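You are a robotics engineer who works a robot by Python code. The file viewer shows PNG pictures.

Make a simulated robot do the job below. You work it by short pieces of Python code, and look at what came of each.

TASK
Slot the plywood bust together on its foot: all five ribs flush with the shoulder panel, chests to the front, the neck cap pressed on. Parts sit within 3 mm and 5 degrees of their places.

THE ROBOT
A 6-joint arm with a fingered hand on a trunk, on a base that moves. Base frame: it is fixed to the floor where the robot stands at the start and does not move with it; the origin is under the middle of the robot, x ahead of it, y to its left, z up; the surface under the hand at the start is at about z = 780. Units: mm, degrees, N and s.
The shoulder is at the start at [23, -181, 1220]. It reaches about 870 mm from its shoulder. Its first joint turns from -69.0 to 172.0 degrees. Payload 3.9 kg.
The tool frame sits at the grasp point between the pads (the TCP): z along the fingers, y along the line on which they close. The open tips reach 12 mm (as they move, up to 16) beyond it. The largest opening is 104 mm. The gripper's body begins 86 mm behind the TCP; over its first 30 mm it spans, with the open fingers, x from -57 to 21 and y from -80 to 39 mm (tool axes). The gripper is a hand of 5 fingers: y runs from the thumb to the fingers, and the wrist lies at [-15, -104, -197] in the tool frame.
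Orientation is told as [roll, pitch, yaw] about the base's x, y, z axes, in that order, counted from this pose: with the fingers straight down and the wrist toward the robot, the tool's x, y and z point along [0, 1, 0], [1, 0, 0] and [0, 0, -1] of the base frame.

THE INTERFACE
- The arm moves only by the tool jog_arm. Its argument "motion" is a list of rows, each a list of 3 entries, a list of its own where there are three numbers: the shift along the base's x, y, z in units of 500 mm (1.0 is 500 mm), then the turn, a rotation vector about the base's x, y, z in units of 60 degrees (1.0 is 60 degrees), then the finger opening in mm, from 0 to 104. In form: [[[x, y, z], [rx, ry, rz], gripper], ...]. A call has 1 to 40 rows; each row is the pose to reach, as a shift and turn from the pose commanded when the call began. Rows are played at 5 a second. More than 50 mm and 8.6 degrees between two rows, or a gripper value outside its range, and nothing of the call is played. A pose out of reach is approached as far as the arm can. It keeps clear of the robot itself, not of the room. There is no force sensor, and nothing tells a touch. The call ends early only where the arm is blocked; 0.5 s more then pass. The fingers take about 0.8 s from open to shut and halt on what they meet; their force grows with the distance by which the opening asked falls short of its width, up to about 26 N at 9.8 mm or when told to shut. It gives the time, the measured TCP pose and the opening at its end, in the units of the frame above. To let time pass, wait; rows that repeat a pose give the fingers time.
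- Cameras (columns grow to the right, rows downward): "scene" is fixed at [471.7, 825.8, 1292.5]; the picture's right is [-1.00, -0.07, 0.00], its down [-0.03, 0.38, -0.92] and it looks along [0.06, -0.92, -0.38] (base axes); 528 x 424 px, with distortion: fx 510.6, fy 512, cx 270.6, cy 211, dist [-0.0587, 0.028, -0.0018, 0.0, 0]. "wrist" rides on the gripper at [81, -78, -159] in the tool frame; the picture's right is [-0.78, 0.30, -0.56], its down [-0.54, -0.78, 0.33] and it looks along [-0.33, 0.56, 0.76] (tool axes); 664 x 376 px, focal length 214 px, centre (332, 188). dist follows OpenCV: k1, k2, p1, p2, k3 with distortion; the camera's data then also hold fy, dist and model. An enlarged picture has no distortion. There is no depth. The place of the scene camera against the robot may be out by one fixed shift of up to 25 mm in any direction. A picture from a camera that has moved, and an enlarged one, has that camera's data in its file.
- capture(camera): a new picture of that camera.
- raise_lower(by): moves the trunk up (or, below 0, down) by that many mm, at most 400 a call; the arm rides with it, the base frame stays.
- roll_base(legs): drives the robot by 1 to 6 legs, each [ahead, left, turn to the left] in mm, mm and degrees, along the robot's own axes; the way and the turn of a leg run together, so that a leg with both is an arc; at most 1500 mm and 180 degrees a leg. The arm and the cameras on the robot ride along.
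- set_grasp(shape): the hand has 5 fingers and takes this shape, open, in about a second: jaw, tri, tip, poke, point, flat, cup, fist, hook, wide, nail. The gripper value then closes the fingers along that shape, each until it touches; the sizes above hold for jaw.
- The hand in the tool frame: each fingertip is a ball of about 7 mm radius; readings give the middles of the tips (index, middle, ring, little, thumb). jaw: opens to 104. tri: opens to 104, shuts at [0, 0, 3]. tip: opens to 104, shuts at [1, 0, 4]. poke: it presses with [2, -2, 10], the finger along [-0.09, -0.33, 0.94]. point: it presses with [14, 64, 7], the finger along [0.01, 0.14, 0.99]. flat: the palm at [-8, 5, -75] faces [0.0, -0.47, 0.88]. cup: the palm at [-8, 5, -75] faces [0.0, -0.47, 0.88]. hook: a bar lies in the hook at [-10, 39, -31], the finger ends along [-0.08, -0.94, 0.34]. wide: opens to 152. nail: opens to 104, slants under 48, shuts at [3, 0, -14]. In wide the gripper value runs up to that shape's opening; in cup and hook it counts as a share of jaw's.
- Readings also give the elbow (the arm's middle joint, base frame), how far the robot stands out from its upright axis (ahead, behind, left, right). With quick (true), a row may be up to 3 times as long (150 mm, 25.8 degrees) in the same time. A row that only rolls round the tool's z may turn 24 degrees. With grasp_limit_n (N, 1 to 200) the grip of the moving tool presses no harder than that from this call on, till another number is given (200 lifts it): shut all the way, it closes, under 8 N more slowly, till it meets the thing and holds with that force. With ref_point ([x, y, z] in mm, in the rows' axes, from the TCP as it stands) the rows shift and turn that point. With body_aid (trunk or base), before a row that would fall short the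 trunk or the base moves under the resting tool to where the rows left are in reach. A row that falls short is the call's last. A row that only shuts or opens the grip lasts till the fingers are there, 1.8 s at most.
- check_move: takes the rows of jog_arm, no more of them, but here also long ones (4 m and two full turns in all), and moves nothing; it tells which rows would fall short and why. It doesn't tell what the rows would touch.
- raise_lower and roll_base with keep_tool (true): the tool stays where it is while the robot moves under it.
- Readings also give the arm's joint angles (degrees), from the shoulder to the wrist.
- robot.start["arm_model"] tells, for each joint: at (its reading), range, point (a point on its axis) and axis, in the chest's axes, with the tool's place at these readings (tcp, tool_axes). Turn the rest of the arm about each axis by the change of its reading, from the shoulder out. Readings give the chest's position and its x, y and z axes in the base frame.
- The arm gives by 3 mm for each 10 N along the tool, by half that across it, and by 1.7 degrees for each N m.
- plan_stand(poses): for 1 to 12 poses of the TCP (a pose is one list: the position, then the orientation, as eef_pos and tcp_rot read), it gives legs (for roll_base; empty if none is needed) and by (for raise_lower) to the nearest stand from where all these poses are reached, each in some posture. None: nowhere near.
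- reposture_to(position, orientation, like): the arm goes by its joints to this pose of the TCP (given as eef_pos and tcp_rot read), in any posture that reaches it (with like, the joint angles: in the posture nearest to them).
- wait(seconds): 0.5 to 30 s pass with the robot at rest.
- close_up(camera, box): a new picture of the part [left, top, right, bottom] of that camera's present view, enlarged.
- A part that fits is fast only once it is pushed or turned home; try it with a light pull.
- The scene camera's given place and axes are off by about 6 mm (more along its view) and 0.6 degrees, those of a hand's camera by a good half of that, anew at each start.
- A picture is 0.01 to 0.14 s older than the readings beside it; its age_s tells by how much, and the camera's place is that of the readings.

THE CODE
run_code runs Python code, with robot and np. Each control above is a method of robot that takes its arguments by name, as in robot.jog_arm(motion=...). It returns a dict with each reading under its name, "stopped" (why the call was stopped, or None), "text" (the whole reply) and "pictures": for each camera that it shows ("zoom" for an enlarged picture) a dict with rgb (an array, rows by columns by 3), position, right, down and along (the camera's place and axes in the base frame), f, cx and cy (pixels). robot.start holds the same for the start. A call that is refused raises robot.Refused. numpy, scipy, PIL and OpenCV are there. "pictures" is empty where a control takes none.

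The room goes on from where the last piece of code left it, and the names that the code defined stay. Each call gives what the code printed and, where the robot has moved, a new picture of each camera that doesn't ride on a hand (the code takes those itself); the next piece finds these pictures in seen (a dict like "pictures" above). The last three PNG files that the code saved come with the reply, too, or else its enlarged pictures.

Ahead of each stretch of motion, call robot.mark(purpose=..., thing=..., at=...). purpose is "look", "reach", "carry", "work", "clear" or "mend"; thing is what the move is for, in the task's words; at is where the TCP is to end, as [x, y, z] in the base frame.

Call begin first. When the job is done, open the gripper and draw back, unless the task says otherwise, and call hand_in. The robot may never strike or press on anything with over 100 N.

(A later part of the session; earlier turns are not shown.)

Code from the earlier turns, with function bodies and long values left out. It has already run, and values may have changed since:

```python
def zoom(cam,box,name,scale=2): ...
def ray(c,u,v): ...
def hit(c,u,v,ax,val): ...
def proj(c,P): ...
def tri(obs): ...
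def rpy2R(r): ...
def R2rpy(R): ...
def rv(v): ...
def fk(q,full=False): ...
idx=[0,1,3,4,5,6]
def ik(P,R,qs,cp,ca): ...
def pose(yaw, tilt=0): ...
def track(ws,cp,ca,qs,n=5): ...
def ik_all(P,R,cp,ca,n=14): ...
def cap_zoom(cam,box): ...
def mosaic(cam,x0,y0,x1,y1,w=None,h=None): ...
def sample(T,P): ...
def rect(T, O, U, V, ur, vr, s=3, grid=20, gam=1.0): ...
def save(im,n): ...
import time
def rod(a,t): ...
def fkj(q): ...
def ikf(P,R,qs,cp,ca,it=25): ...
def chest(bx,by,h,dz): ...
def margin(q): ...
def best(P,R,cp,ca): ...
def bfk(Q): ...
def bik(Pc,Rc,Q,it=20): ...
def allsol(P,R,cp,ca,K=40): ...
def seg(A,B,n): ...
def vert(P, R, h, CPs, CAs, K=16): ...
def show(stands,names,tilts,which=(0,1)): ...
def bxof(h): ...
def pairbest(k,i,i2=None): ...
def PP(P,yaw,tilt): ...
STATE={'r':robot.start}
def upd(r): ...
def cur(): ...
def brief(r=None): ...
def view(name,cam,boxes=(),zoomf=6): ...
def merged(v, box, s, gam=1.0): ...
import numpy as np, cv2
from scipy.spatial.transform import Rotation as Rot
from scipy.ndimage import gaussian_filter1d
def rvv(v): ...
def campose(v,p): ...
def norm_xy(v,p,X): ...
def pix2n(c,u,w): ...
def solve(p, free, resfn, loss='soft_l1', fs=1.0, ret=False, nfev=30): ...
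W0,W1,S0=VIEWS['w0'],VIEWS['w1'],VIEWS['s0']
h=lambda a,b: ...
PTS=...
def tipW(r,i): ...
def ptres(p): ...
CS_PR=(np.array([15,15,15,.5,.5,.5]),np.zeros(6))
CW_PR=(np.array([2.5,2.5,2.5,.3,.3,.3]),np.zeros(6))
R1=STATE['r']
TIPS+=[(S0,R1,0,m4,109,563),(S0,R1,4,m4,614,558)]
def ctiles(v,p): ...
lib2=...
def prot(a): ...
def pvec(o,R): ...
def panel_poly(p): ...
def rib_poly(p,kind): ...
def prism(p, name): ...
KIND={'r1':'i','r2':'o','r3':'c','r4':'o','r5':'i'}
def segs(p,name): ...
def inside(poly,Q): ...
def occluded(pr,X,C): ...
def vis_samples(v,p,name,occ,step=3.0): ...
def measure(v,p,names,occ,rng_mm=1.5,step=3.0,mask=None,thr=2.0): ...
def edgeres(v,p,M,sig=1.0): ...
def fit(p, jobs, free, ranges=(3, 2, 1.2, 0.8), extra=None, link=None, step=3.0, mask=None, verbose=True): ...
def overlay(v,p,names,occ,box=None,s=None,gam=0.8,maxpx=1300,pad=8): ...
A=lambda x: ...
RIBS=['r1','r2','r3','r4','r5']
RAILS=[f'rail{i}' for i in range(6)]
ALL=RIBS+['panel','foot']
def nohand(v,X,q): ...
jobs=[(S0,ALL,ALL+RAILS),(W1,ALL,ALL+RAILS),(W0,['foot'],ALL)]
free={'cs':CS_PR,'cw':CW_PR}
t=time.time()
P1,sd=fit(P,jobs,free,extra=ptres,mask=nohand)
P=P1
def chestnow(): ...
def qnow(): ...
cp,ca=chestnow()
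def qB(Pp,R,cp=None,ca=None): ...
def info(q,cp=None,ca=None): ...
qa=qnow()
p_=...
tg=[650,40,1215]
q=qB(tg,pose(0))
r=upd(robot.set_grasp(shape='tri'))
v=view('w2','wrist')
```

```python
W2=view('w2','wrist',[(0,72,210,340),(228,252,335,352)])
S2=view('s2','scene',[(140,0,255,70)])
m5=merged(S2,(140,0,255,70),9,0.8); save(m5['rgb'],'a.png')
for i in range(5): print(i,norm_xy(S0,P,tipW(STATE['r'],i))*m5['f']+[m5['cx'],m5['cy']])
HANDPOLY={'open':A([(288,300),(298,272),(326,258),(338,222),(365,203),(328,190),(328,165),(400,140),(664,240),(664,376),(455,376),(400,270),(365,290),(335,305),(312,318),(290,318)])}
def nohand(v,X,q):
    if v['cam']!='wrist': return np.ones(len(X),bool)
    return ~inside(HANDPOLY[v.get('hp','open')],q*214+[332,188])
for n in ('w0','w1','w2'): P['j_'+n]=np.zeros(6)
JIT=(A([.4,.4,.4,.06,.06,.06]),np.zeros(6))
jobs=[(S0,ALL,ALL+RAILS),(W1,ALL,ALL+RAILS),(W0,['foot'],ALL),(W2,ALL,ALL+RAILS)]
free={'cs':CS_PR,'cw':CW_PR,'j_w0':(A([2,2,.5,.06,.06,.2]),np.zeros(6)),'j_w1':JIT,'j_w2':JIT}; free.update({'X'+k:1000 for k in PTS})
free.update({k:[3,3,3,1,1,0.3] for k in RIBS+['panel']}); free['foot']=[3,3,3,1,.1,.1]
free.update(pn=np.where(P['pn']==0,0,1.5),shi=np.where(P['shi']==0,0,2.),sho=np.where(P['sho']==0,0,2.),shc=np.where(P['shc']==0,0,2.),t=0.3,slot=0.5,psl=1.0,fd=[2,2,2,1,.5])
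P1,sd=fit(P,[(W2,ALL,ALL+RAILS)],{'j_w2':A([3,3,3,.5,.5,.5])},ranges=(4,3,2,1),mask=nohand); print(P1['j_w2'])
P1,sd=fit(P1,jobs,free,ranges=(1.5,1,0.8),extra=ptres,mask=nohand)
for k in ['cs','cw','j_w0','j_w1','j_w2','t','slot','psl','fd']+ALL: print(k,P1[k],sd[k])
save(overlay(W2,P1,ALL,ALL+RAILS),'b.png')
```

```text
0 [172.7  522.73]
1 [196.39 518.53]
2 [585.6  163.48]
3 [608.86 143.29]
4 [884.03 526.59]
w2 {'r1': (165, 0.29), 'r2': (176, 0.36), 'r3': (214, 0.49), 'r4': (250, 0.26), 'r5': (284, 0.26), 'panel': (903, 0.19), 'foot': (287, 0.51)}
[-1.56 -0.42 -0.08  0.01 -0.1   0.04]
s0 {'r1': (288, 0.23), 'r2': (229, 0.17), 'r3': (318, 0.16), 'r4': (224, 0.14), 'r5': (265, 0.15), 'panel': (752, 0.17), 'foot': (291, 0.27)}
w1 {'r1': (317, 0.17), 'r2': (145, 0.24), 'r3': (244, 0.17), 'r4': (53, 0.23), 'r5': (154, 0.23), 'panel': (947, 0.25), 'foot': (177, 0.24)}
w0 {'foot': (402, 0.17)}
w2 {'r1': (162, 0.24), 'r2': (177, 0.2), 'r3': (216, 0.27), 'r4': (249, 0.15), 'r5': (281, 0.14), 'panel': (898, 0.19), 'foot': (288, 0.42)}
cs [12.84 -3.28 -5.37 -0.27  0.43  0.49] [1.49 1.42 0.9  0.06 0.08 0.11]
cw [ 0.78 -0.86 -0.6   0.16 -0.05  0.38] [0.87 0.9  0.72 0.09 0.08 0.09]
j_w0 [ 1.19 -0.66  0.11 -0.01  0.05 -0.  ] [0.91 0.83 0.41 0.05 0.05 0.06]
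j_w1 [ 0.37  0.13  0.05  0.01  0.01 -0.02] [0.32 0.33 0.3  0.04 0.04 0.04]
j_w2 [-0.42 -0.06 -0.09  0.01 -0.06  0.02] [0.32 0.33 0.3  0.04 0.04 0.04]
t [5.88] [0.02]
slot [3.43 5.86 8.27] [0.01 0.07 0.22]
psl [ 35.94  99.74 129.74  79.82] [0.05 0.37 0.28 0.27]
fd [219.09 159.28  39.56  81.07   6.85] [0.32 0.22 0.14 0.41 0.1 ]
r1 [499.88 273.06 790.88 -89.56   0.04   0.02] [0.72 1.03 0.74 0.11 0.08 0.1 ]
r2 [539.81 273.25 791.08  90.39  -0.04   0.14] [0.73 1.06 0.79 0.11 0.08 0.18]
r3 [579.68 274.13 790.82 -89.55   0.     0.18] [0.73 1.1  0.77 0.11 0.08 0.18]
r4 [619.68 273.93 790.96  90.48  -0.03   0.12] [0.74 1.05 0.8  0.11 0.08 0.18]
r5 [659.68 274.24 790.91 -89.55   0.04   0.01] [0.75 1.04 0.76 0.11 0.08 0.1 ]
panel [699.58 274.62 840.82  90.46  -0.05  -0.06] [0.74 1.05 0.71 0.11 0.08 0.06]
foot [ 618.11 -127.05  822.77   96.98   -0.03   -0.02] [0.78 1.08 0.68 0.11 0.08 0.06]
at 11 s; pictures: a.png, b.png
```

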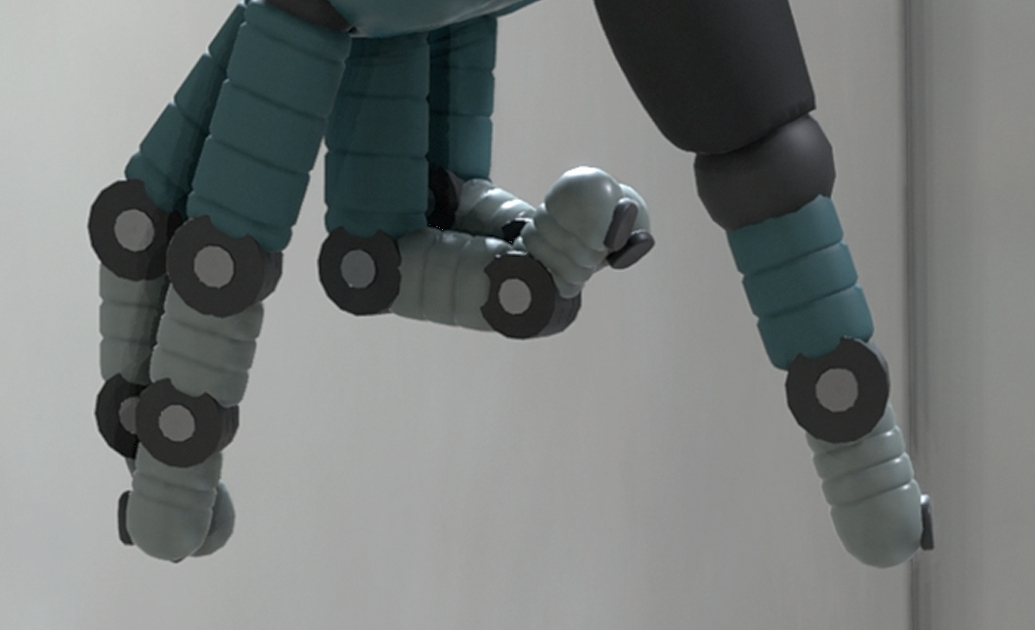

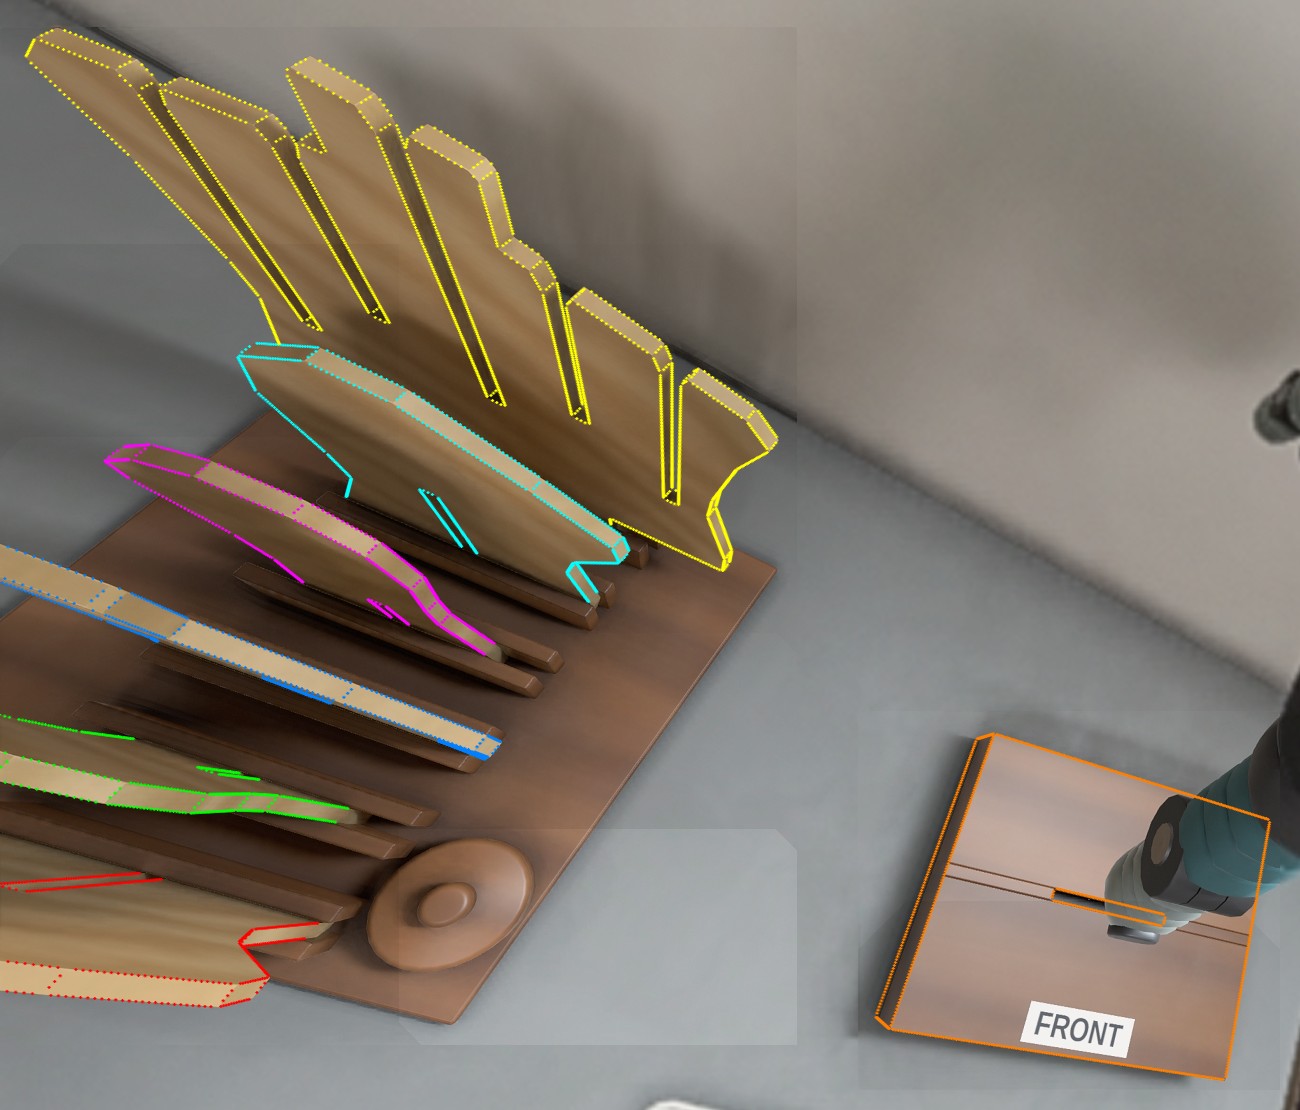

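```python
P=P1
CMD={'p':A([650,40,1215]),'R':pose(0),'g':104.}
def plan(ws,vmax=40,wmax=7,blend=40,ease=(3,3),n=None):
    # ws: list of (P,R,gap). Rounded polyline, eased in and out.
    pts=[(CMD['p'],CMD['R'],CMD['g'])]+[(A(a),b,float(c)) for a,b,c in ws]
    D=[]
    for (a,Ra,ga),(b,Rb,gb) in zip(pts[:-1],pts[1:]):
        d=Rot.from_matrix(Rb@Ra.T).as_rotvec(); L=max(np.linalg.norm(b-a),np.degrees(np.linalg.norm(d))*vmax/wmax,1.0); m=max(2,int(L))
        s=np.linspace(0,1,m,endpoint=False)
        q=(Rot.from_rotvec(s[:,None]*d)*Rot.from_matrix(Ra@CMD['R'].T)).as_rotvec()
        D.append(np.c_[a+(b-a)*s[:,None],q,ga+(gb-ga)*s])
    end=np.r_[pts[-1][0],Rot.from_matrix(pts[-1][1]@CMD['R'].T).as_rotvec(),pts[-1][2]]
    D=np.vstack(D+[end])
    if blend>1 and len(ws)>1:
        k=int(blend); Dp=np.vstack([np.tile(D[0],(k,1)),D,np.tile(D[-1],(k,1))]); ker=np.ones(k)/k
        D=np.stack([np.convolve(Dp[:,i],ker,'valid') for i in range(7)],1)
    st=np.maximum(np.linalg.norm(np.diff(D[:,:3],axis=0),axis=1)/vmax,np.degrees(np.linalg.norm(np.diff(D[:,3:6],axis=0),axis=1))/wmax)+1e-9
    S=np.r_[0,np.cumsum(st)]
    N=n or 1
    while True:
        i=np.arange(N); w=np.minimum(1,np.minimum((i+1)/(ease[0]+1),(N-i)/(ease[1]+1)))
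        if n or w.sum()>=S[-1]-1e-6: break
        N+=1
    s=np.cumsum(w)/w.sum()*S[-1]
    O=np.stack([np.interp(s,S,D[:,i]) for i in range(7)],1); O[-1]=end
    return [(o[:3],Rot.from_rotvec(o[3:6]).as_matrix()@CMD['R'],o[6]) for o in O]
def torows(L): return [[[float(x) for x in (p-CMD['p'])/500],[float(x) for x in np.degrees(Rot.from_matrix(R@CMD['R'].T).as_rotvec())/60],float(g)] for p,R,g in L]
def simq(L,show=True):
    cp,ca=chestnow(); q=qnow(); o=[]
    for p,R,g in L:
        qn,e=ikf(p,R,q,cp,ca); o.append((e,margin(qn),np.linalg.svd(bfk(qn[None])[2][0],compute_uv=False)[-1],np.abs(qn-q).max())); q=qn
    o=np.array(o)
    if show: print(f'rows {len(L)} err {o[:,0].max():.1f} margin {o[:,1].min():.0f} sv {o[:,2].min():.0f} dq {o[:,3].max():.0f} end',q[idx].round(0))
    return o
def run(L,check=True,**kw):
    rows=torows(L); assert len(rows)<=40,len(rows)
    if check:
        o=simq(L); assert o[:,0].max()<2,'model says out of reach'
        c=robot.check_move(motion=rows); 
        if 'short' in c['text'] and 'no row' not in c['text'].lower() and 'none' not in c['text'].lower(): print(c['text']); raise RuntimeError('check_move objects')
    r=upd(robot.jog_arm(motion=rows,**kw)); brief()
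    if r['stopped']: print('STOPPED:',r['text'])
    else: CMD.update(p=L[-1][0].copy(),R=L[-1][1].copy(),g=float(L[-1][2]))
    Pm,Rm=cur(); print('meas-cmd',Pm-CMD['p'],np.degrees(Rot.from_matrix(Rm@CMD['R'].T).as_rotvec()))
    return r
L=plan([([699.6,190,1150],pose(0.5),50),([699.6,274.6,1108],pose(0.5),36)],vmax=45)
print(robot.check_move(motion=torows(L))['text']); simq(L)
for l in L: print(l[0],round(l[2]))
```

```text
every row is in reach
fingertips at the last pose, as now bent (base frame): [[758.0, 283.0, 1105.0], [759.0, 266.0, 1104.0], [693.0, 250.0, 1161.0], [691.0, 239.0, 1164.0], [641.0, 274.0, 1106.0]]
rows 9 err 0.0 margin 18 sv 66 dq 5 end [ 64.  -5.  48.  -8. -75.   9.]
[ 653.21   49.69 1210.8 ] 101
[ 659.62   69.08 1202.4 ] 94
[ 669.23   98.17 1189.79] 83
[ 682.06  136.95 1172.99] 69
[ 694.83  175.73 1156.17] 55
[ 699.6   215.26 1137.46] 46
[ 699.6   244.93 1122.73] 41
[ 699.6   264.71 1112.91] 38
[ 699.6  274.6 1108. ] 36
at 11 s; pictures: scene
```

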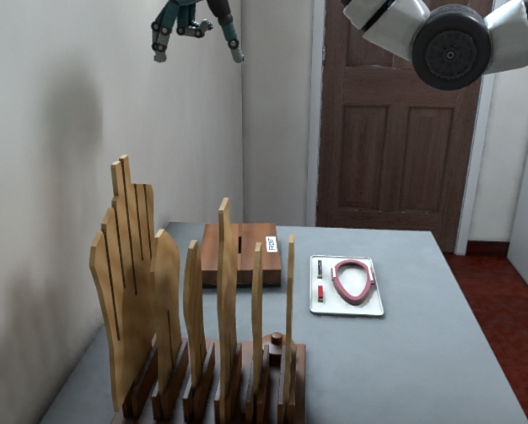

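```python
def run(L,check=True,**kw):
    rows=torows(L); assert len(rows)<=40,len(rows)
    if check:
        o=simq(L)
        c=robot.check_move(motion=rows)
        if not c['text'].startswith('every row is in reach'): print(c['text']); raise RuntimeError('check_move objects')
    r=upd(robot.jog_arm(motion=rows,**kw)); brief()
    if r['stopped']: print('STOPPED:',r['text'])
    else: CMD.update(p=L[-1][0].copy(),R=L[-1][1].copy(),g=float(L[-1][2]))
    Pm,Rm=cur(); print('meas-cmd',Pm-CMD['p'],np.degrees(Rot.from_matrix(Rm@CMD['R'].T).as_rotvec()),'tips',[r['fingertips'][i] for i in (0,1,4)])
    return r
def bbox(cam,p,names,pad=8,pts=None):
    if cam=='scene': v=S0
    else: v=dict(cam='wrist',full=robot.capture(camera='wrist')['pictures']['wrist'],name='tmp')
    X=np.concatenate([segs(p,n).reshape(-1,3) for n in names]) if pts is None else A(pts)
    C,Rm=campose(v,p); X=X[(X-C)@Rm[:,2]>30]
    c=v['full']; q=norm_xy(v,p,X)
    if cam=='scene': q=q*(1-0.0587*(q**2).sum(1,keepdims=True)+0.028*(q**2).sum(1,keepdims=True)**2)
    uv=q*c['f']+[c['cx'],c['cy']]
    return (uv[:,0].min()-pad,uv[:,1].min()-pad,uv[:,0].max()+pad,uv[:,1].max()+pad)
def marktips(v,m,p,r=None):
    r=r or STATE['r']
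    for i in (0,1,4):
        X=tipW(r,i); C,Rm=campose(v,p); u=norm_xy(v,p,X)*m['f']+[m['cx'],m['cy']]-.5
        cv2.circle(m['rgb'],(int(u[0]*16),int(u[1]*16)),int(16*7*m['f']/np.linalg.norm(X-C)),(255,255,0),1,cv2.LINE_AA,4)
    return m['rgb']
run(L)
W3=view('w3','wrist',[bbox('wrist',P,['panel'])])
S3=view('s3','scene',[(75,90,165,220)])
save(marktips(S3,merged(S3,(70,85,170,220),7,.8),P),'a.png')
save(overlay(W3,P,['panel'],ALL+RAILS,pad=30),'b.png')
```

```text
rows 9 err 0.0 margin 18 sv 66 dq 5 end [ 64.  -5.  48.  -8. -75.   9.]
t 14.2 stopped None pos [697.7, 274.0, 1107.1] rot [-0.1, 0.1, 0.6] gap 34.4 q [63.4, -5.7, 0.0, 49.1, -8.8, -76.0, 8.9] base [-34.3, 383.9, 6.2] chest [-62.2, 377.4, 1334.7]
meas-cmd [-1.9 -0.6 -0.9] [-0.1  0.1  0.1] tips [[9.1, 25.5, 4.4], [-8.7, 25.1, 3.1], [-0.3, -26.1, 3.1]]
at 14 s; pictures: scene, a.png, b.png
```

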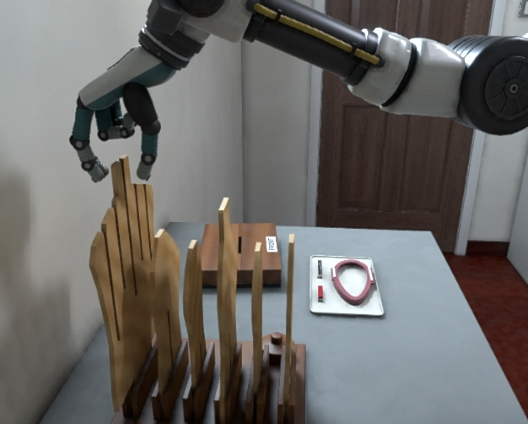

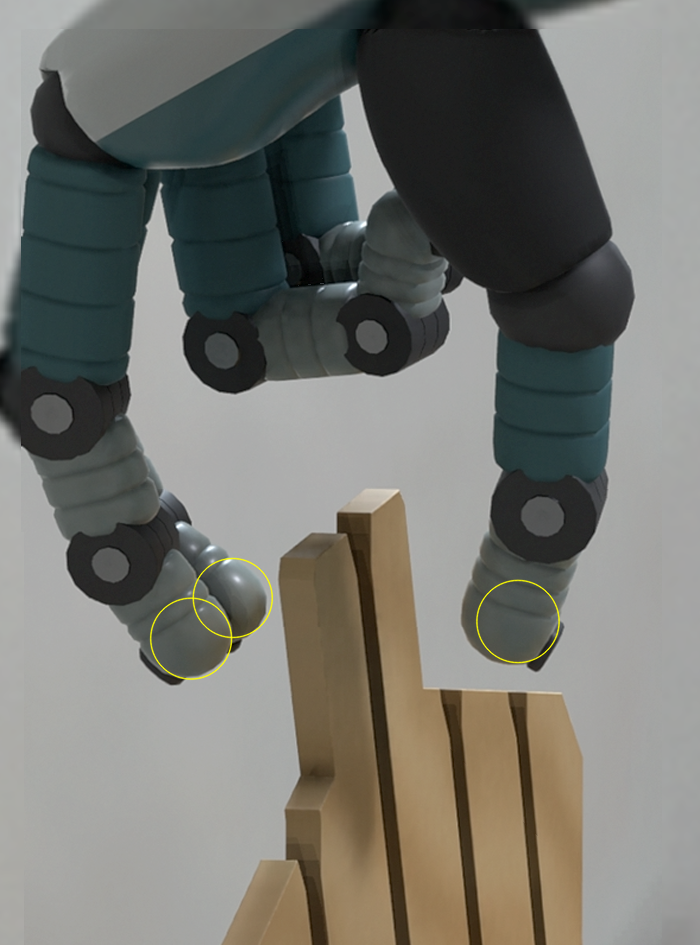

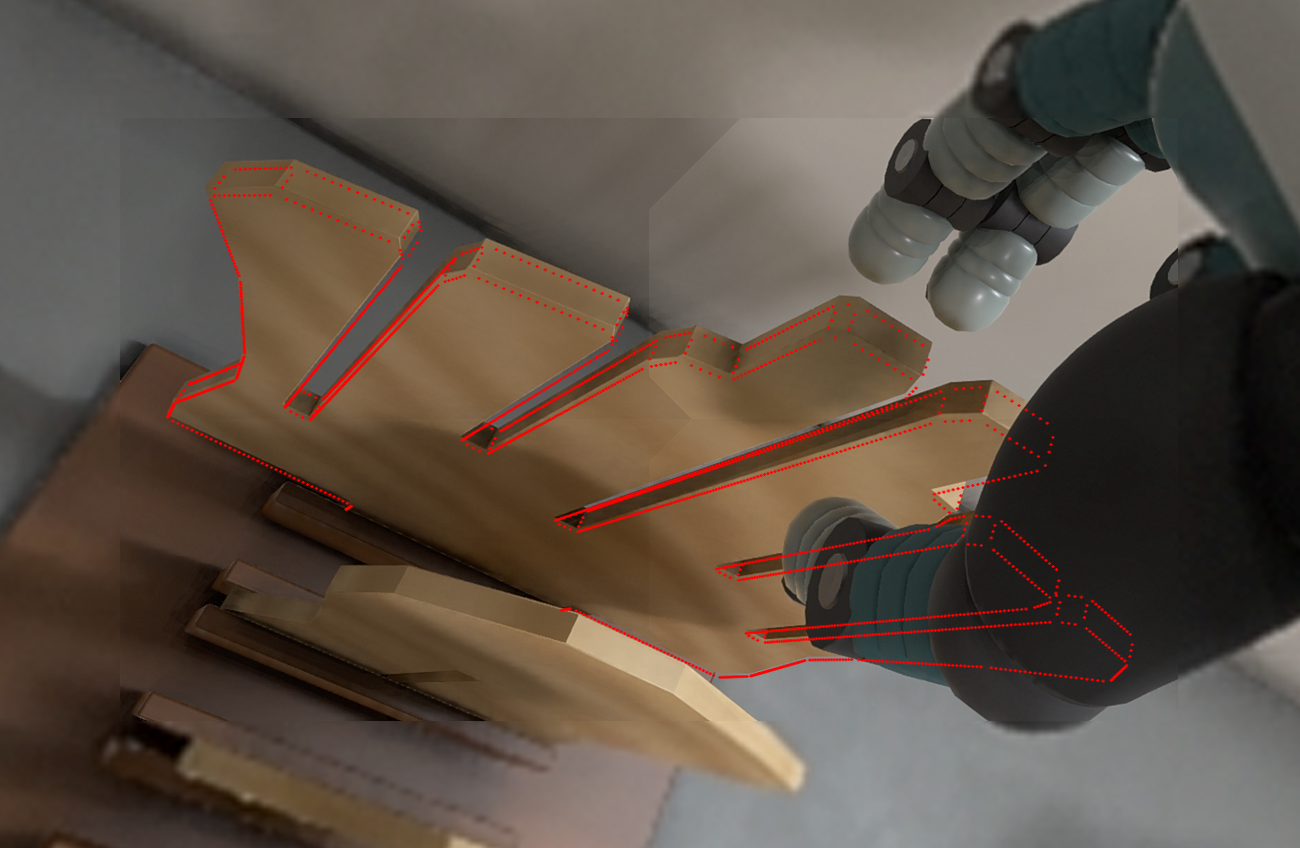

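```python
HANDPOLY['grip']=A([(290,258),(292,236),(318,232),(336,236),(340,205),(300,185),(305,150),(330,110),(400,120),(664,240),(664,376),(455,376),(385,285),(350,297),(325,282),(295,272)])
W3['hp']='grip'
m=merged(W3,(250,120,420,320),5,.8); marktips(W3,m,P); cv2.polylines(m['rgb'],[((HANDPOLY['grip']-[250,120])*5).astype(np.int32)],True,(0,255,0)); save(m['rgb'],'a.png')
P['j_w3']=np.zeros(6)
P1,sd=fit(P,[(W3,['panel','r5'],ALL+RAILS)],{'j_w3':A([3,3,3,.5,.5,.5])},ranges=(3,2,1),mask=nohand); print(P1['j_w3'],sd['j_w3'])
JIT=(A([.6,.6,.6,.1,.1,.1]),np.zeros(6))
jobs=[(S0,ALL,ALL+RAILS),(W1,ALL,ALL+RAILS),(W0,['foot'],ALL),(W2,ALL,ALL+RAILS),(W3,['panel','r5'],ALL+RAILS)]
free={'cs':CS_PR,'cw':CW_PR,'j_w0':(A([2,2,.6,.1,.1,.2]),np.zeros(6)),'j_w1':JIT,'j_w2':JIT,'j_w3':JIT}; free.update({'X'+k:1000 for k in PTS})
free.update({k:[3,3,3,1,1,0.3] for k in RIBS+['panel']}); free['foot']=[3,3,3,1,.1,.1]
free.update(pn=np.where(P['pn']==0,0,1.5),shi=np.where(P['shi']==0,0,2.),sho=np.where(P['sho']==0,0,2.),shc=np.where(P['shc']==0,0,2.),t=0.3,slot=0.5,psl=([0.01,.1,.1,.1],[36,100,130,80]),fd=[2,2,2,1,.5])
P1,sd=fit(P1,jobs,free,ranges=(1.2,0.8),extra=ptres,mask=nohand)
for k in ['cs','cw','j_w0','j_w1','j_w2','j_w3','t','slot','psl','fd']+ALL: print(k,P1[k],sd[k])
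print(P1['pn'].tolist())
```

```text
w3 {'panel': (596, 0.2), 'r5': (191, 0.26)}
[-0.06 -1.27 -1.74  0.09  0.08 -0.04] [0.11 0.1  0.13 0.02 0.02 0.02]
s0 {'r1': (288, 0.22), 'r2': (229, 0.16), 'r3': (316, 0.16), 'r4': (223, 0.14), 'r5': (266, 0.16), 'panel': (756, 0.17), 'foot': (292, 0.27)}
w1 {'r1': (315, 0.18), 'r2': (146, 0.24), 'r3': (241, 0.15), 'r4': (53, 0.24), 'r5': (154, 0.26), 'panel': (952, 0.25), 'foot': (177, 0.24)}
w0 {'foot': (402, 0.16)}
w2 {'r1': (161, 0.25), 'r2': (178, 0.23), 'r3': (216, 0.33), 'r4': (249, 0.16), 'r5': (281, 0.14), 'panel': (903, 0.18), 'foot': (288, 0.42)}
w3 {'panel': (600, 0.18), 'r5': (188, 0.21)}
cs [12.17 -2.78 -4.39 -0.2   0.38  0.52] [1.41 1.11 0.92 0.06 0.08 0.1 ]
cw [ 1.33 -0.09 -0.38  0.21 -0.11  0.41] [0.9  0.91 0.73 0.1  0.09 0.09]
j_w0 [ 1.85 -0.8   0.12 -0.03  0.08 -0.  ] [0.99 0.86 0.47 0.08 0.07 0.07]
j_w1 [ 0.13  0.39  0.45  0.   -0.03 -0.01] [0.37 0.42 0.37 0.05 0.06 0.06]
j_w2 [-0.32  0.12  0.45  0.01 -0.1   0.02] [0.39 0.37 0.33 0.05 0.05 0.06]
j_w3 [-0.   -0.48 -0.96  0.07  0.03 -0.03] [0.43 0.39 0.41 0.06 0.05 0.06]
t [5.87] [0.01]
slot [3.44 5.89 8.32] [0.01 0.06 0.21]
psl [ 36.    99.99 129.99  80.  ] [0.01 0.1  0.09 0.09]
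fd [219.43 159.53  39.63  81.23   6.86] [0.19 0.12 0.13 0.4  0.1 ]
r1 [500.02 273.26 790.48 -89.53   0.1    0.08] [0.71 1.03 0.68 0.1  0.08 0.1 ]
r2 [540.03 273.41 790.89  90.42  -0.1    0.11] [0.71 1.06 0.77 0.1  0.08 0.18]
r3 [579.93 274.58 790.89 -89.51   0.05   0.26] [0.72 1.09 0.76 0.1  0.08 0.18]
r4 [620.02 274.14 790.84  90.51  -0.09   0.1 ] [0.72 1.04 0.77 0.1  0.08 0.18]
r5 [660.09 274.55 790.65 -89.53   0.1    0.07] [0.72 1.03 0.69 0.1  0.08 0.1 ]
panel [700.   274.88 840.68  90.49  -0.11  -0.13] [0.68 1.03 0.63 0.1  0.08 0.06]
foot [ 618.66 -127.44  822.08   97.01   -0.05   -0.07] [0.78 1.04 0.63 0.1  0.08 0.06]
[[99.94417814661831, 0.0], [99.92275661013718, 25.062506722477906], [88.8857576725603, 84.96365947444012], [90.0094391051824, 111.16487726666983], [97.82336811821992, 164.797808081428], [107.93712153342463, 200.06644885471187], [98.12977182729641, 216.79879521792043], [21.886591469424054, 243.90629735526886], [21.90862155803097, 276.9592670388306], [19.99995212506935, 279.8904146138638]]
at 14 s; pictures: a.png
```

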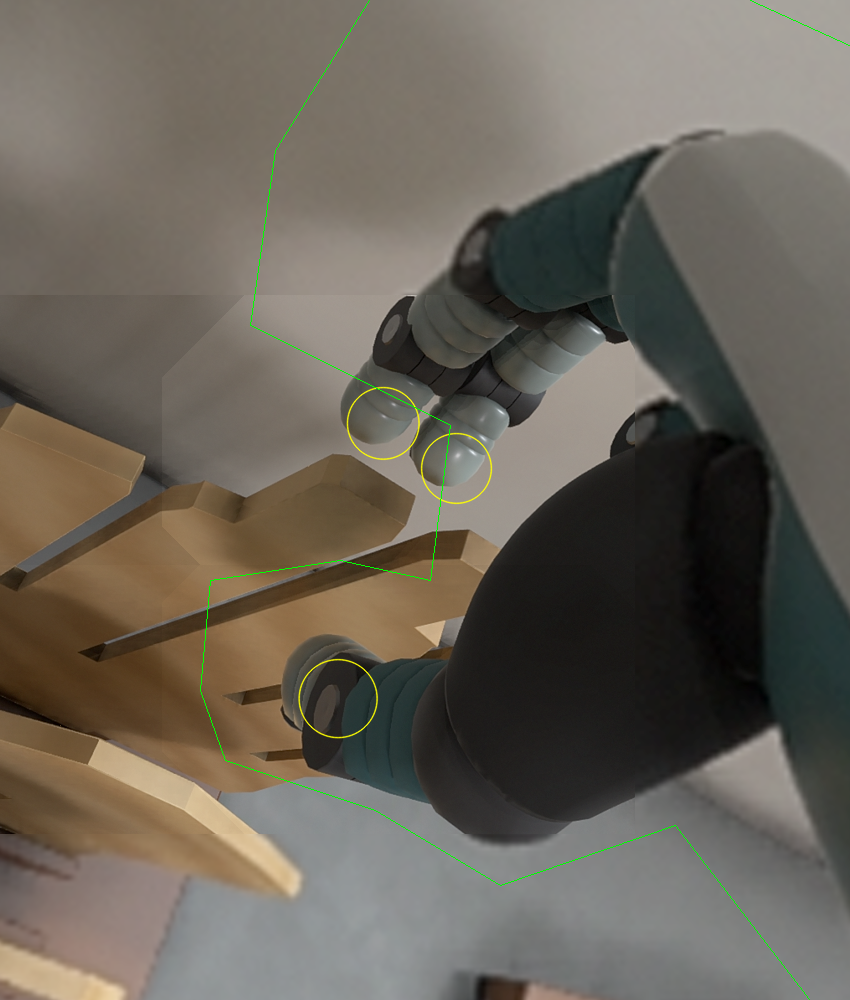

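```python
P=P1
R3=W3['read']; R2=W2['read']
m6=merged(S3,(70,85,170,220),7,.8); m7=merged(W3,(250,120,420,320),5,.8)
def ballfit(v,p,X,r_mm,arc,jit=True,rng_=2.5):
    # centre of a ball from its outline over the arc (degrees, picture axes), in normalised coordinates
    pp=p if jit else {k:x for k,x in p.items() if not k.startswith('j_')}
    c0=norm_xy(v,pp,X); C,Rm=campose(v,pp); f=3000 if v['cam']=='scene' else 1284
    return c0,f
TIPS=TIPS[:4]+[(S0,R2,0,m5,170,520),(S0,R3,0,m6,190,640),(S0,R3,1,m6,232,598)]
WT=[(W3,0,m7,373,411),(W3,1,m7,444,455)]
mw=merged(W2,(320,150,380,200),14,.8); 
TIPV=[TIPS[0],TIPS[2]]+TIPS[4:]
def ptres(p):
    R=[]
    for k,o in PTS.items():
        for v,c,a,b in o: R.append((norm_xy(v,p,p['X'+k])-pix2n(c,a,b))*(1284 if v['cam']=='wrist' else 3000)/1.5)
    for v,r,i,c,a,b in TIPV:
        n={id(robot.start):'w0',id(R1):'w1',id(R2):'w2',id(R3):'w3'}[id(r)]
        X=tipW(r,i)+p['j_'+n][:3]; R.append((norm_xy(v,p,X)-pix2n(c,a,b))*np.linalg.norm(X-[472,826,1292])/0.7)
    pp={k:x for k,x in p.items() if not k.startswith('j_')}
    for v,i,c,a,b in WT: R.append((norm_xy(v,pp,tipW(v['read'],i))-pix2n(c,a,b))*200/0.6)
    return np.concatenate(R)
print(ptres(P)[-14:])
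P1,sd=fit(P,jobs,free,ranges=(1.0,0.8),extra=ptres,mask=nohand)
for k in ['cs','cw','j_w0','j_w1','j_w2','j_w3','fd']+ALL: print(k,P1[k],sd[k])
print(ptres(P1)[-14:])
def toolpose(v,p):
    # true tool pose from the reading plus this view's fitted jitter
    r=v['read']; Pm=A(r['eef_pos']); Rm=rpy2R(r['tcp_rot']); j=p.get('j_'+v['name'],np.zeros(6))
    C=campose(v,{k:x for k,x in p.items() if not k.startswith('j_')})[0]
    return C+j[:3]+rvv(j[3:])@(Pm-C), rvv(j[3:])@Rm
print(toolpose(W3,P1)[0])
m=merged(W3,(290,170,370,280),10,.8); save(marktips(W3,m,{k:x for k,x in P1.items() if not k.startswith('j_')}),'a.png')
```

```text
[-0.36  0.46 -0.88 -0.27  1.67  0.69  1.11  1.29  0.99  1.64  2.66  2.96  3.41  3.32]
s0 {'r1': (288, 0.22), 'r2': (228, 0.16), 'r3': (316, 0.16), 'r4': (224, 0.14), 'r5': (266, 0.16), 'panel': (753, 0.17), 'foot': (295, 0.27)}
w1 {'r1': (315, 0.19), 'r2': (146, 0.24), 'r3': (242, 0.16), 'r4': (53, 0.25), 'r5': (154, 0.26), 'panel': (950, 0.25), 'foot': (181, 0.24)}
w0 {'foot': (404, 0.17)}
w2 {'r1': (162, 0.25), 'r2': (176, 0.24), 'r3': (216, 0.35), 'r4': (247, 0.16), 'r5': (281, 0.14), 'panel': (901, 0.19), 'foot': (291, 0.41)}
w3 {'panel': (599, 0.18), 'r5': (190, 0.21)}
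cs [11.53 -3.33 -4.43 -0.17  0.35  0.54] [1.43 0.99 0.94 0.06 0.08 0.1 ]
cw [ 1.42  0.79 -0.12  0.24 -0.12  0.42] [0.85 0.55 0.71 0.1  0.09 0.1 ]
j_w0 [ 2.02 -0.79 -0.08 -0.03  0.07  0.  ] [0.99 0.85 0.47 0.08 0.07 0.07]
j_w1 [ 0.1   0.42  0.45  0.01 -0.03 -0.01] [0.37 0.42 0.36 0.05 0.05 0.06]
j_w2 [-0.27  0.14  0.52  0.01 -0.1   0.03] [0.39 0.37 0.33 0.05 0.05 0.06]
j_w3 [ 0.03 -0.4  -0.77  0.08  0.03 -0.02] [0.42 0.39 0.4  0.06 0.05 0.06]
fd [219.47 159.55  39.62  81.31   6.87] [0.19 0.12 0.12 0.4  0.1 ]
r1 [499.79 272.95 790.05 -89.52   0.13   0.12] [0.72 0.92 0.65 0.11 0.08 0.1 ]
r2 [539.8  273.1  790.47  90.43  -0.13   0.09] [0.72 0.96 0.73 0.11 0.08 0.18]
r3 [579.69 274.38 790.61 -89.5    0.08   0.31] [0.72 0.99 0.72 0.11 0.08 0.18]
r4 [619.8  273.85 790.45  90.52  -0.11   0.08] [0.72 0.92 0.72 0.11 0.08 0.18]
r5 [659.87 274.28 790.3  -89.52   0.13   0.11] [0.72 0.91 0.63 0.11 0.08 0.1 ]
panel [699.76 274.58 840.38  90.51  -0.14  -0.16] [0.69 0.9  0.54 0.1  0.08 0.06]
foot [ 618.54 -127.8   821.51   97.03   -0.08   -0.11] [0.84 0.92 0.55 0.11 0.08 0.06]
[-0.92 -0.09 -1.45 -0.76  0.79  0.06  0.12  0.9   0.03  1.23  2.55  1.78  3.34  2.19]
[ 697.62  273.79 1106.18]
at 14 s; pictures: a.png
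```

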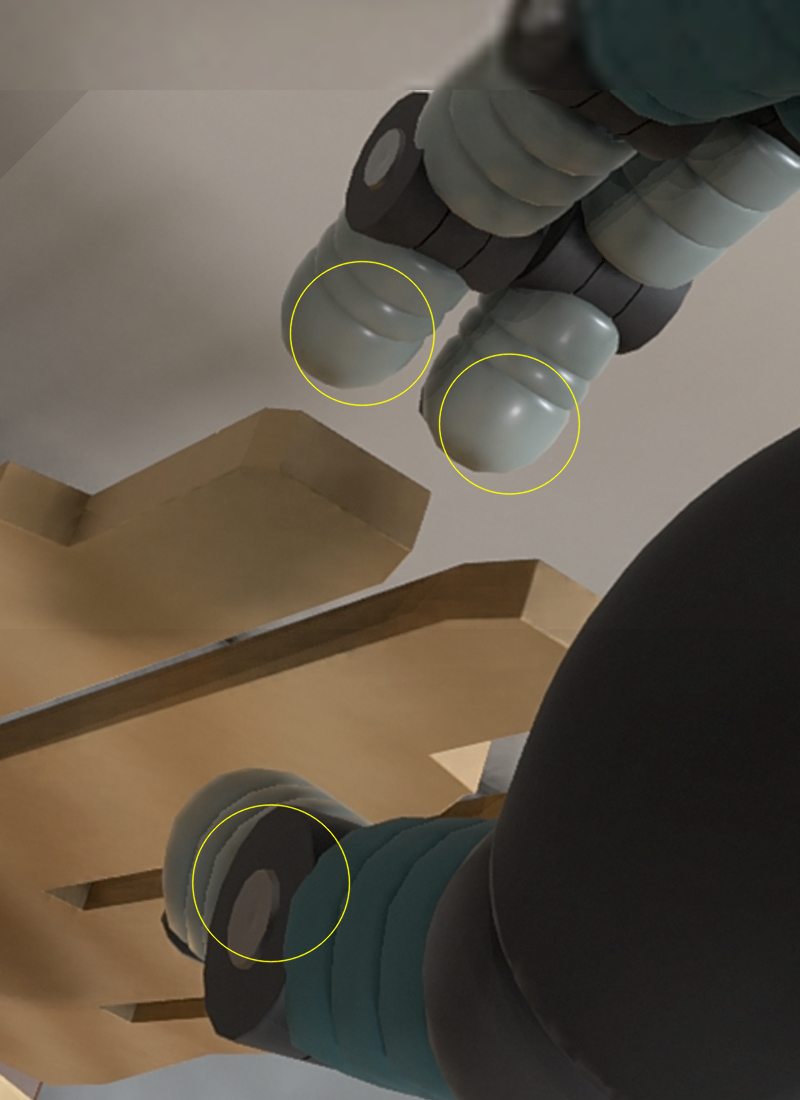

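```python
P=P1
p0=CMD['p']+[1.6,-0.5,0]; Rg=CMD['R']
run([(CMD['p']+[1.0,-0.3,0],Rg,24),(p0,Rg,14),(p0,Rg,0)])
robot.mark(purpose='carry',thing='shoulder panel',at=[618,-127,1088])
run(plan([(p0+[0,0,58],Rg,0)],vmax=18,ease=(2,2)))
S4=view('s4','scene',[(70,40,175,400)])
W4=view('w4','wrist',[(170,150,385,300)]); W4['hp']='grip'
P['panel']=P['panel']+[0,0,58,0,0,0]
save(overlay(S4,P,['panel'],ALL+RAILS,box=(60,40,200,410)),'a.png')
save(overlay(W4,P,['panel'],ALL+RAILS,pad=30),'b.png')
```

```text
rows 3 err 0.0 margin 18 sv 65 dq 2 end [ 64.  -5.  47.  -8. -75.   9.]
t 16.2 stopped None pos [701.0, 276.0, 1108.0] rot [-0.1, 0.0, 0.7] gap 8.4 q [63.9, -5.6, 0.0, 47.9, -8.7, -75.2, 9.0] base [-34.3, 383.9, 6.2] chest [-62.2, 377.4, 1334.8]
meas-cmd [-0.2  1.9  0. ] [-0.1 -0.   0.2] tips [[8.2, 8.2, 3.0], [-9.0, 9.1, 2.5], [0.4, -5.5, 1.6]]
rows 6 err 0.0 margin 18 sv 64 dq 1 end [ 70.  -5.  47.  -8. -80.   9.]
t 17.8 stopped None pos [700.6, 275.1, 1165.3] rot [0.0, 0.1, 0.3] gap 8.3 q [69.4, -5.7, 0.0, 47.9, -8.5, -80.8, 9.0] base [-34.3, 383.9, 6.2] chest [-61.8, 377.4, 1334.8]
meas-cmd [-0.6  1.  -0.7] [-0.   0.1 -0.2] tips [[5.8, 9.2, 3.2], [-14.0, 6.1, 0.8], [1.0, -4.2, 0.1]]
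at 18 s; pictures: scene, a.png, b.png
```

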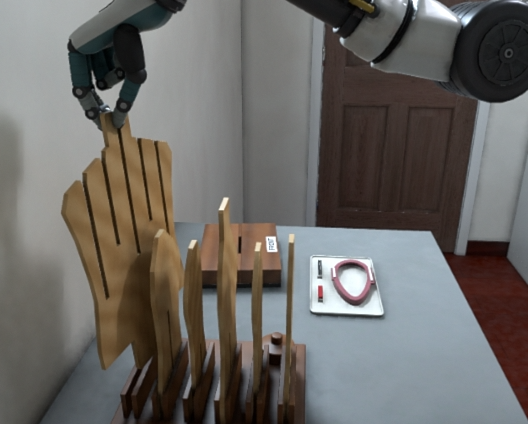

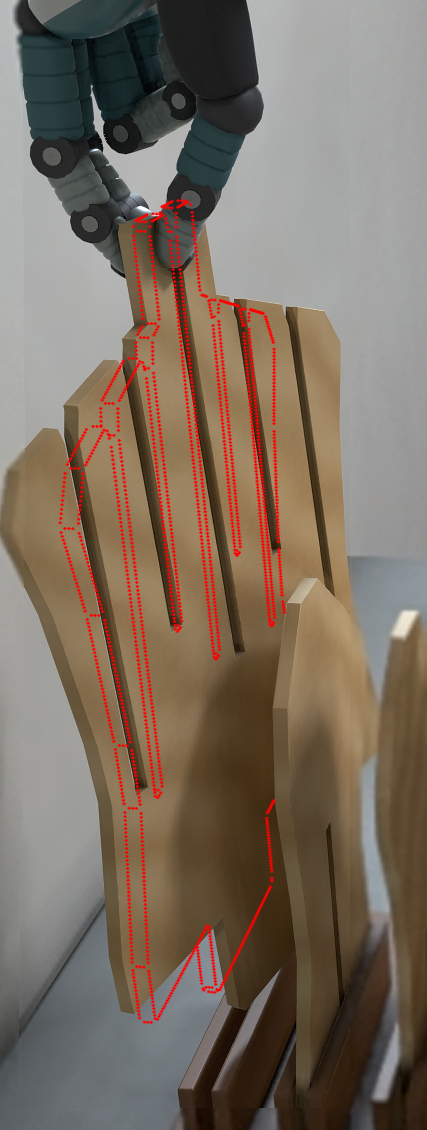

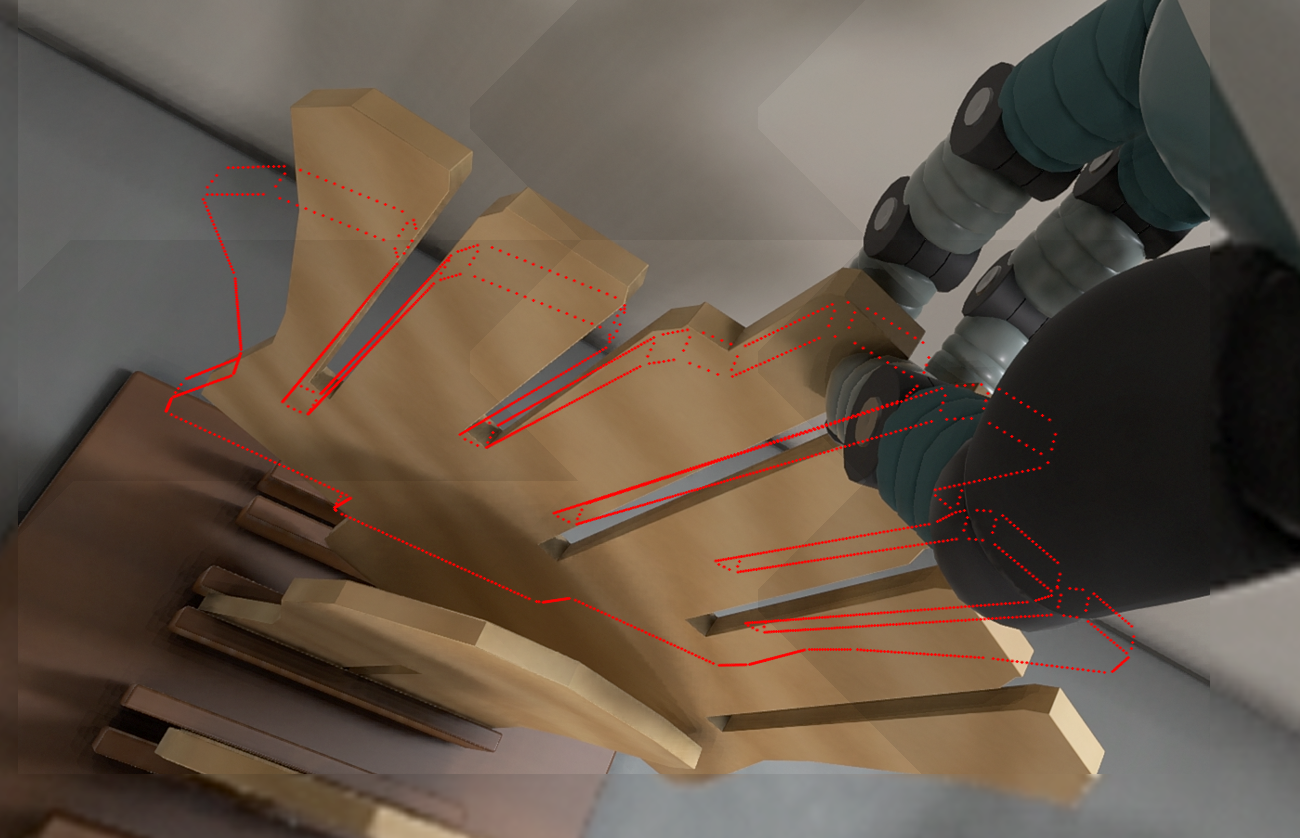

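```python
def ptfit(p,name,obs,sig=(20,20,20,20,10,10)):
    def res(q):
        a=q[name];R=prot(a)
        return np.concatenate([(norm_xy(v,q,a[:3]+R@A(X))-pix2n(c,u,w))*1000 for v,c,X,u,w in obs])
    q,sd,r=solve(p,{name:A(sig)},res,fs=3); print(q[name],np.abs(r).max()); return q
def ovcam(v,p,names,occ,box=None,maxpx=1300,pad=8):
    c=v['full']
    if box is None:
        Q=[]
        for n in names:
            I,T,S=vis_samples(v,p,n,occ,1.5); Q.append(norm_xy(v,p,S[I,0]+(S[I,1]-S[I,0])*T[:,None]))
        Aa=np.concatenate(Q)*c['f']+[c['cx'],c['cy']]; H,W=c['rgb'].shape[:2]
        box=[max(0,Aa[:,0].min()-pad),max(0,Aa[:,1].min()-pad),min(W,Aa[:,0].max()+pad),min(H,Aa[:,1].max()+pad)]
    s=min(12,maxpx/max(box[2]-box[0],(box[3]-box[1])*1.15))
    return dict(f=c['f']*s,cx=(c['cx']-box[0])*s,cy=(c['cy']-box[1])*s)
ca_=ovcam(S4,P,['panel'],ALL+RAILS,box=(60,40,200,410)); cb_=ovcam(W4,P,['panel'],ALL+RAILS,pad=30)
obs=[(S4,ca_,(100,3,0),133,1014),(S4,ca_,(-108,3,200),340,343),(S4,ca_,(72,3,80),140,791),(S4,ca_,(0,3,100),238,654),(S4,ca_,(-36,3,130),276,550),
 (W4,cb_,(108,3,200),292,106),(W4,cb_,(3.4,3,100),541,543),(W4,cb_,(-32.6,3,130),688,618),(W4,cb_,(-68.6,3,80),709,716),(W4,cb_,(100,3,0),203,397)]
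P1=ptfit(P,'panel',obs)
P1['j_w4']=np.zeros(6)
P1,sd=fit(P1,[(S4,['panel','r5'],ALL+RAILS),(W4,['panel','r5'],ALL+RAILS)],{'panel':[3,3,3,2,2,2],'r5':[2,2,.5,2,2,.3],'j_w4':JIT},ranges=(3,2,1,.8),mask=nohand)
for k in ('panel','r5','j_w4'): print(k,P1[k],sd[k])
print(P['r5'])
save(overlay(S4,P1,['panel','r5'],ALL+RAILS,box=(80,290,190,410)),'a.png')
save(overlay(W4,P1,['panel','r5'],ALL+RAILS,pad=10),'b.png')
save(marktips(S4,merged(S4,(70,60,160,150),10,.8),P),'c.png')
```

```text
[685.16 271.56 899.32  76.17   2.82   1.45] 4.518875829015307
s4 {'panel': (788, 0.27), 'r5': (233, 0.26)}
w4 {'panel': (661, 0.47), 'r5': (268, 0.29)}
panel [684.74 271.17 898.62  75.72   2.74   1.5 ] [0.13 0.31 0.09 0.03 0.03 0.04]
r5 [659.38 275.91 790.81 -89.55   0.08   0.26] [0.16 0.5  0.19 0.04 0.03 0.12]
j_w4 [-0.27 -0.68  0.98  0.04  0.04 -0.12] [0.2  0.3  0.19 0.04 0.02 0.03]
[659.87 274.28 790.3  -89.52   0.13   0.11]
at 18 s; pictures: a.png, b.png, c.png
```

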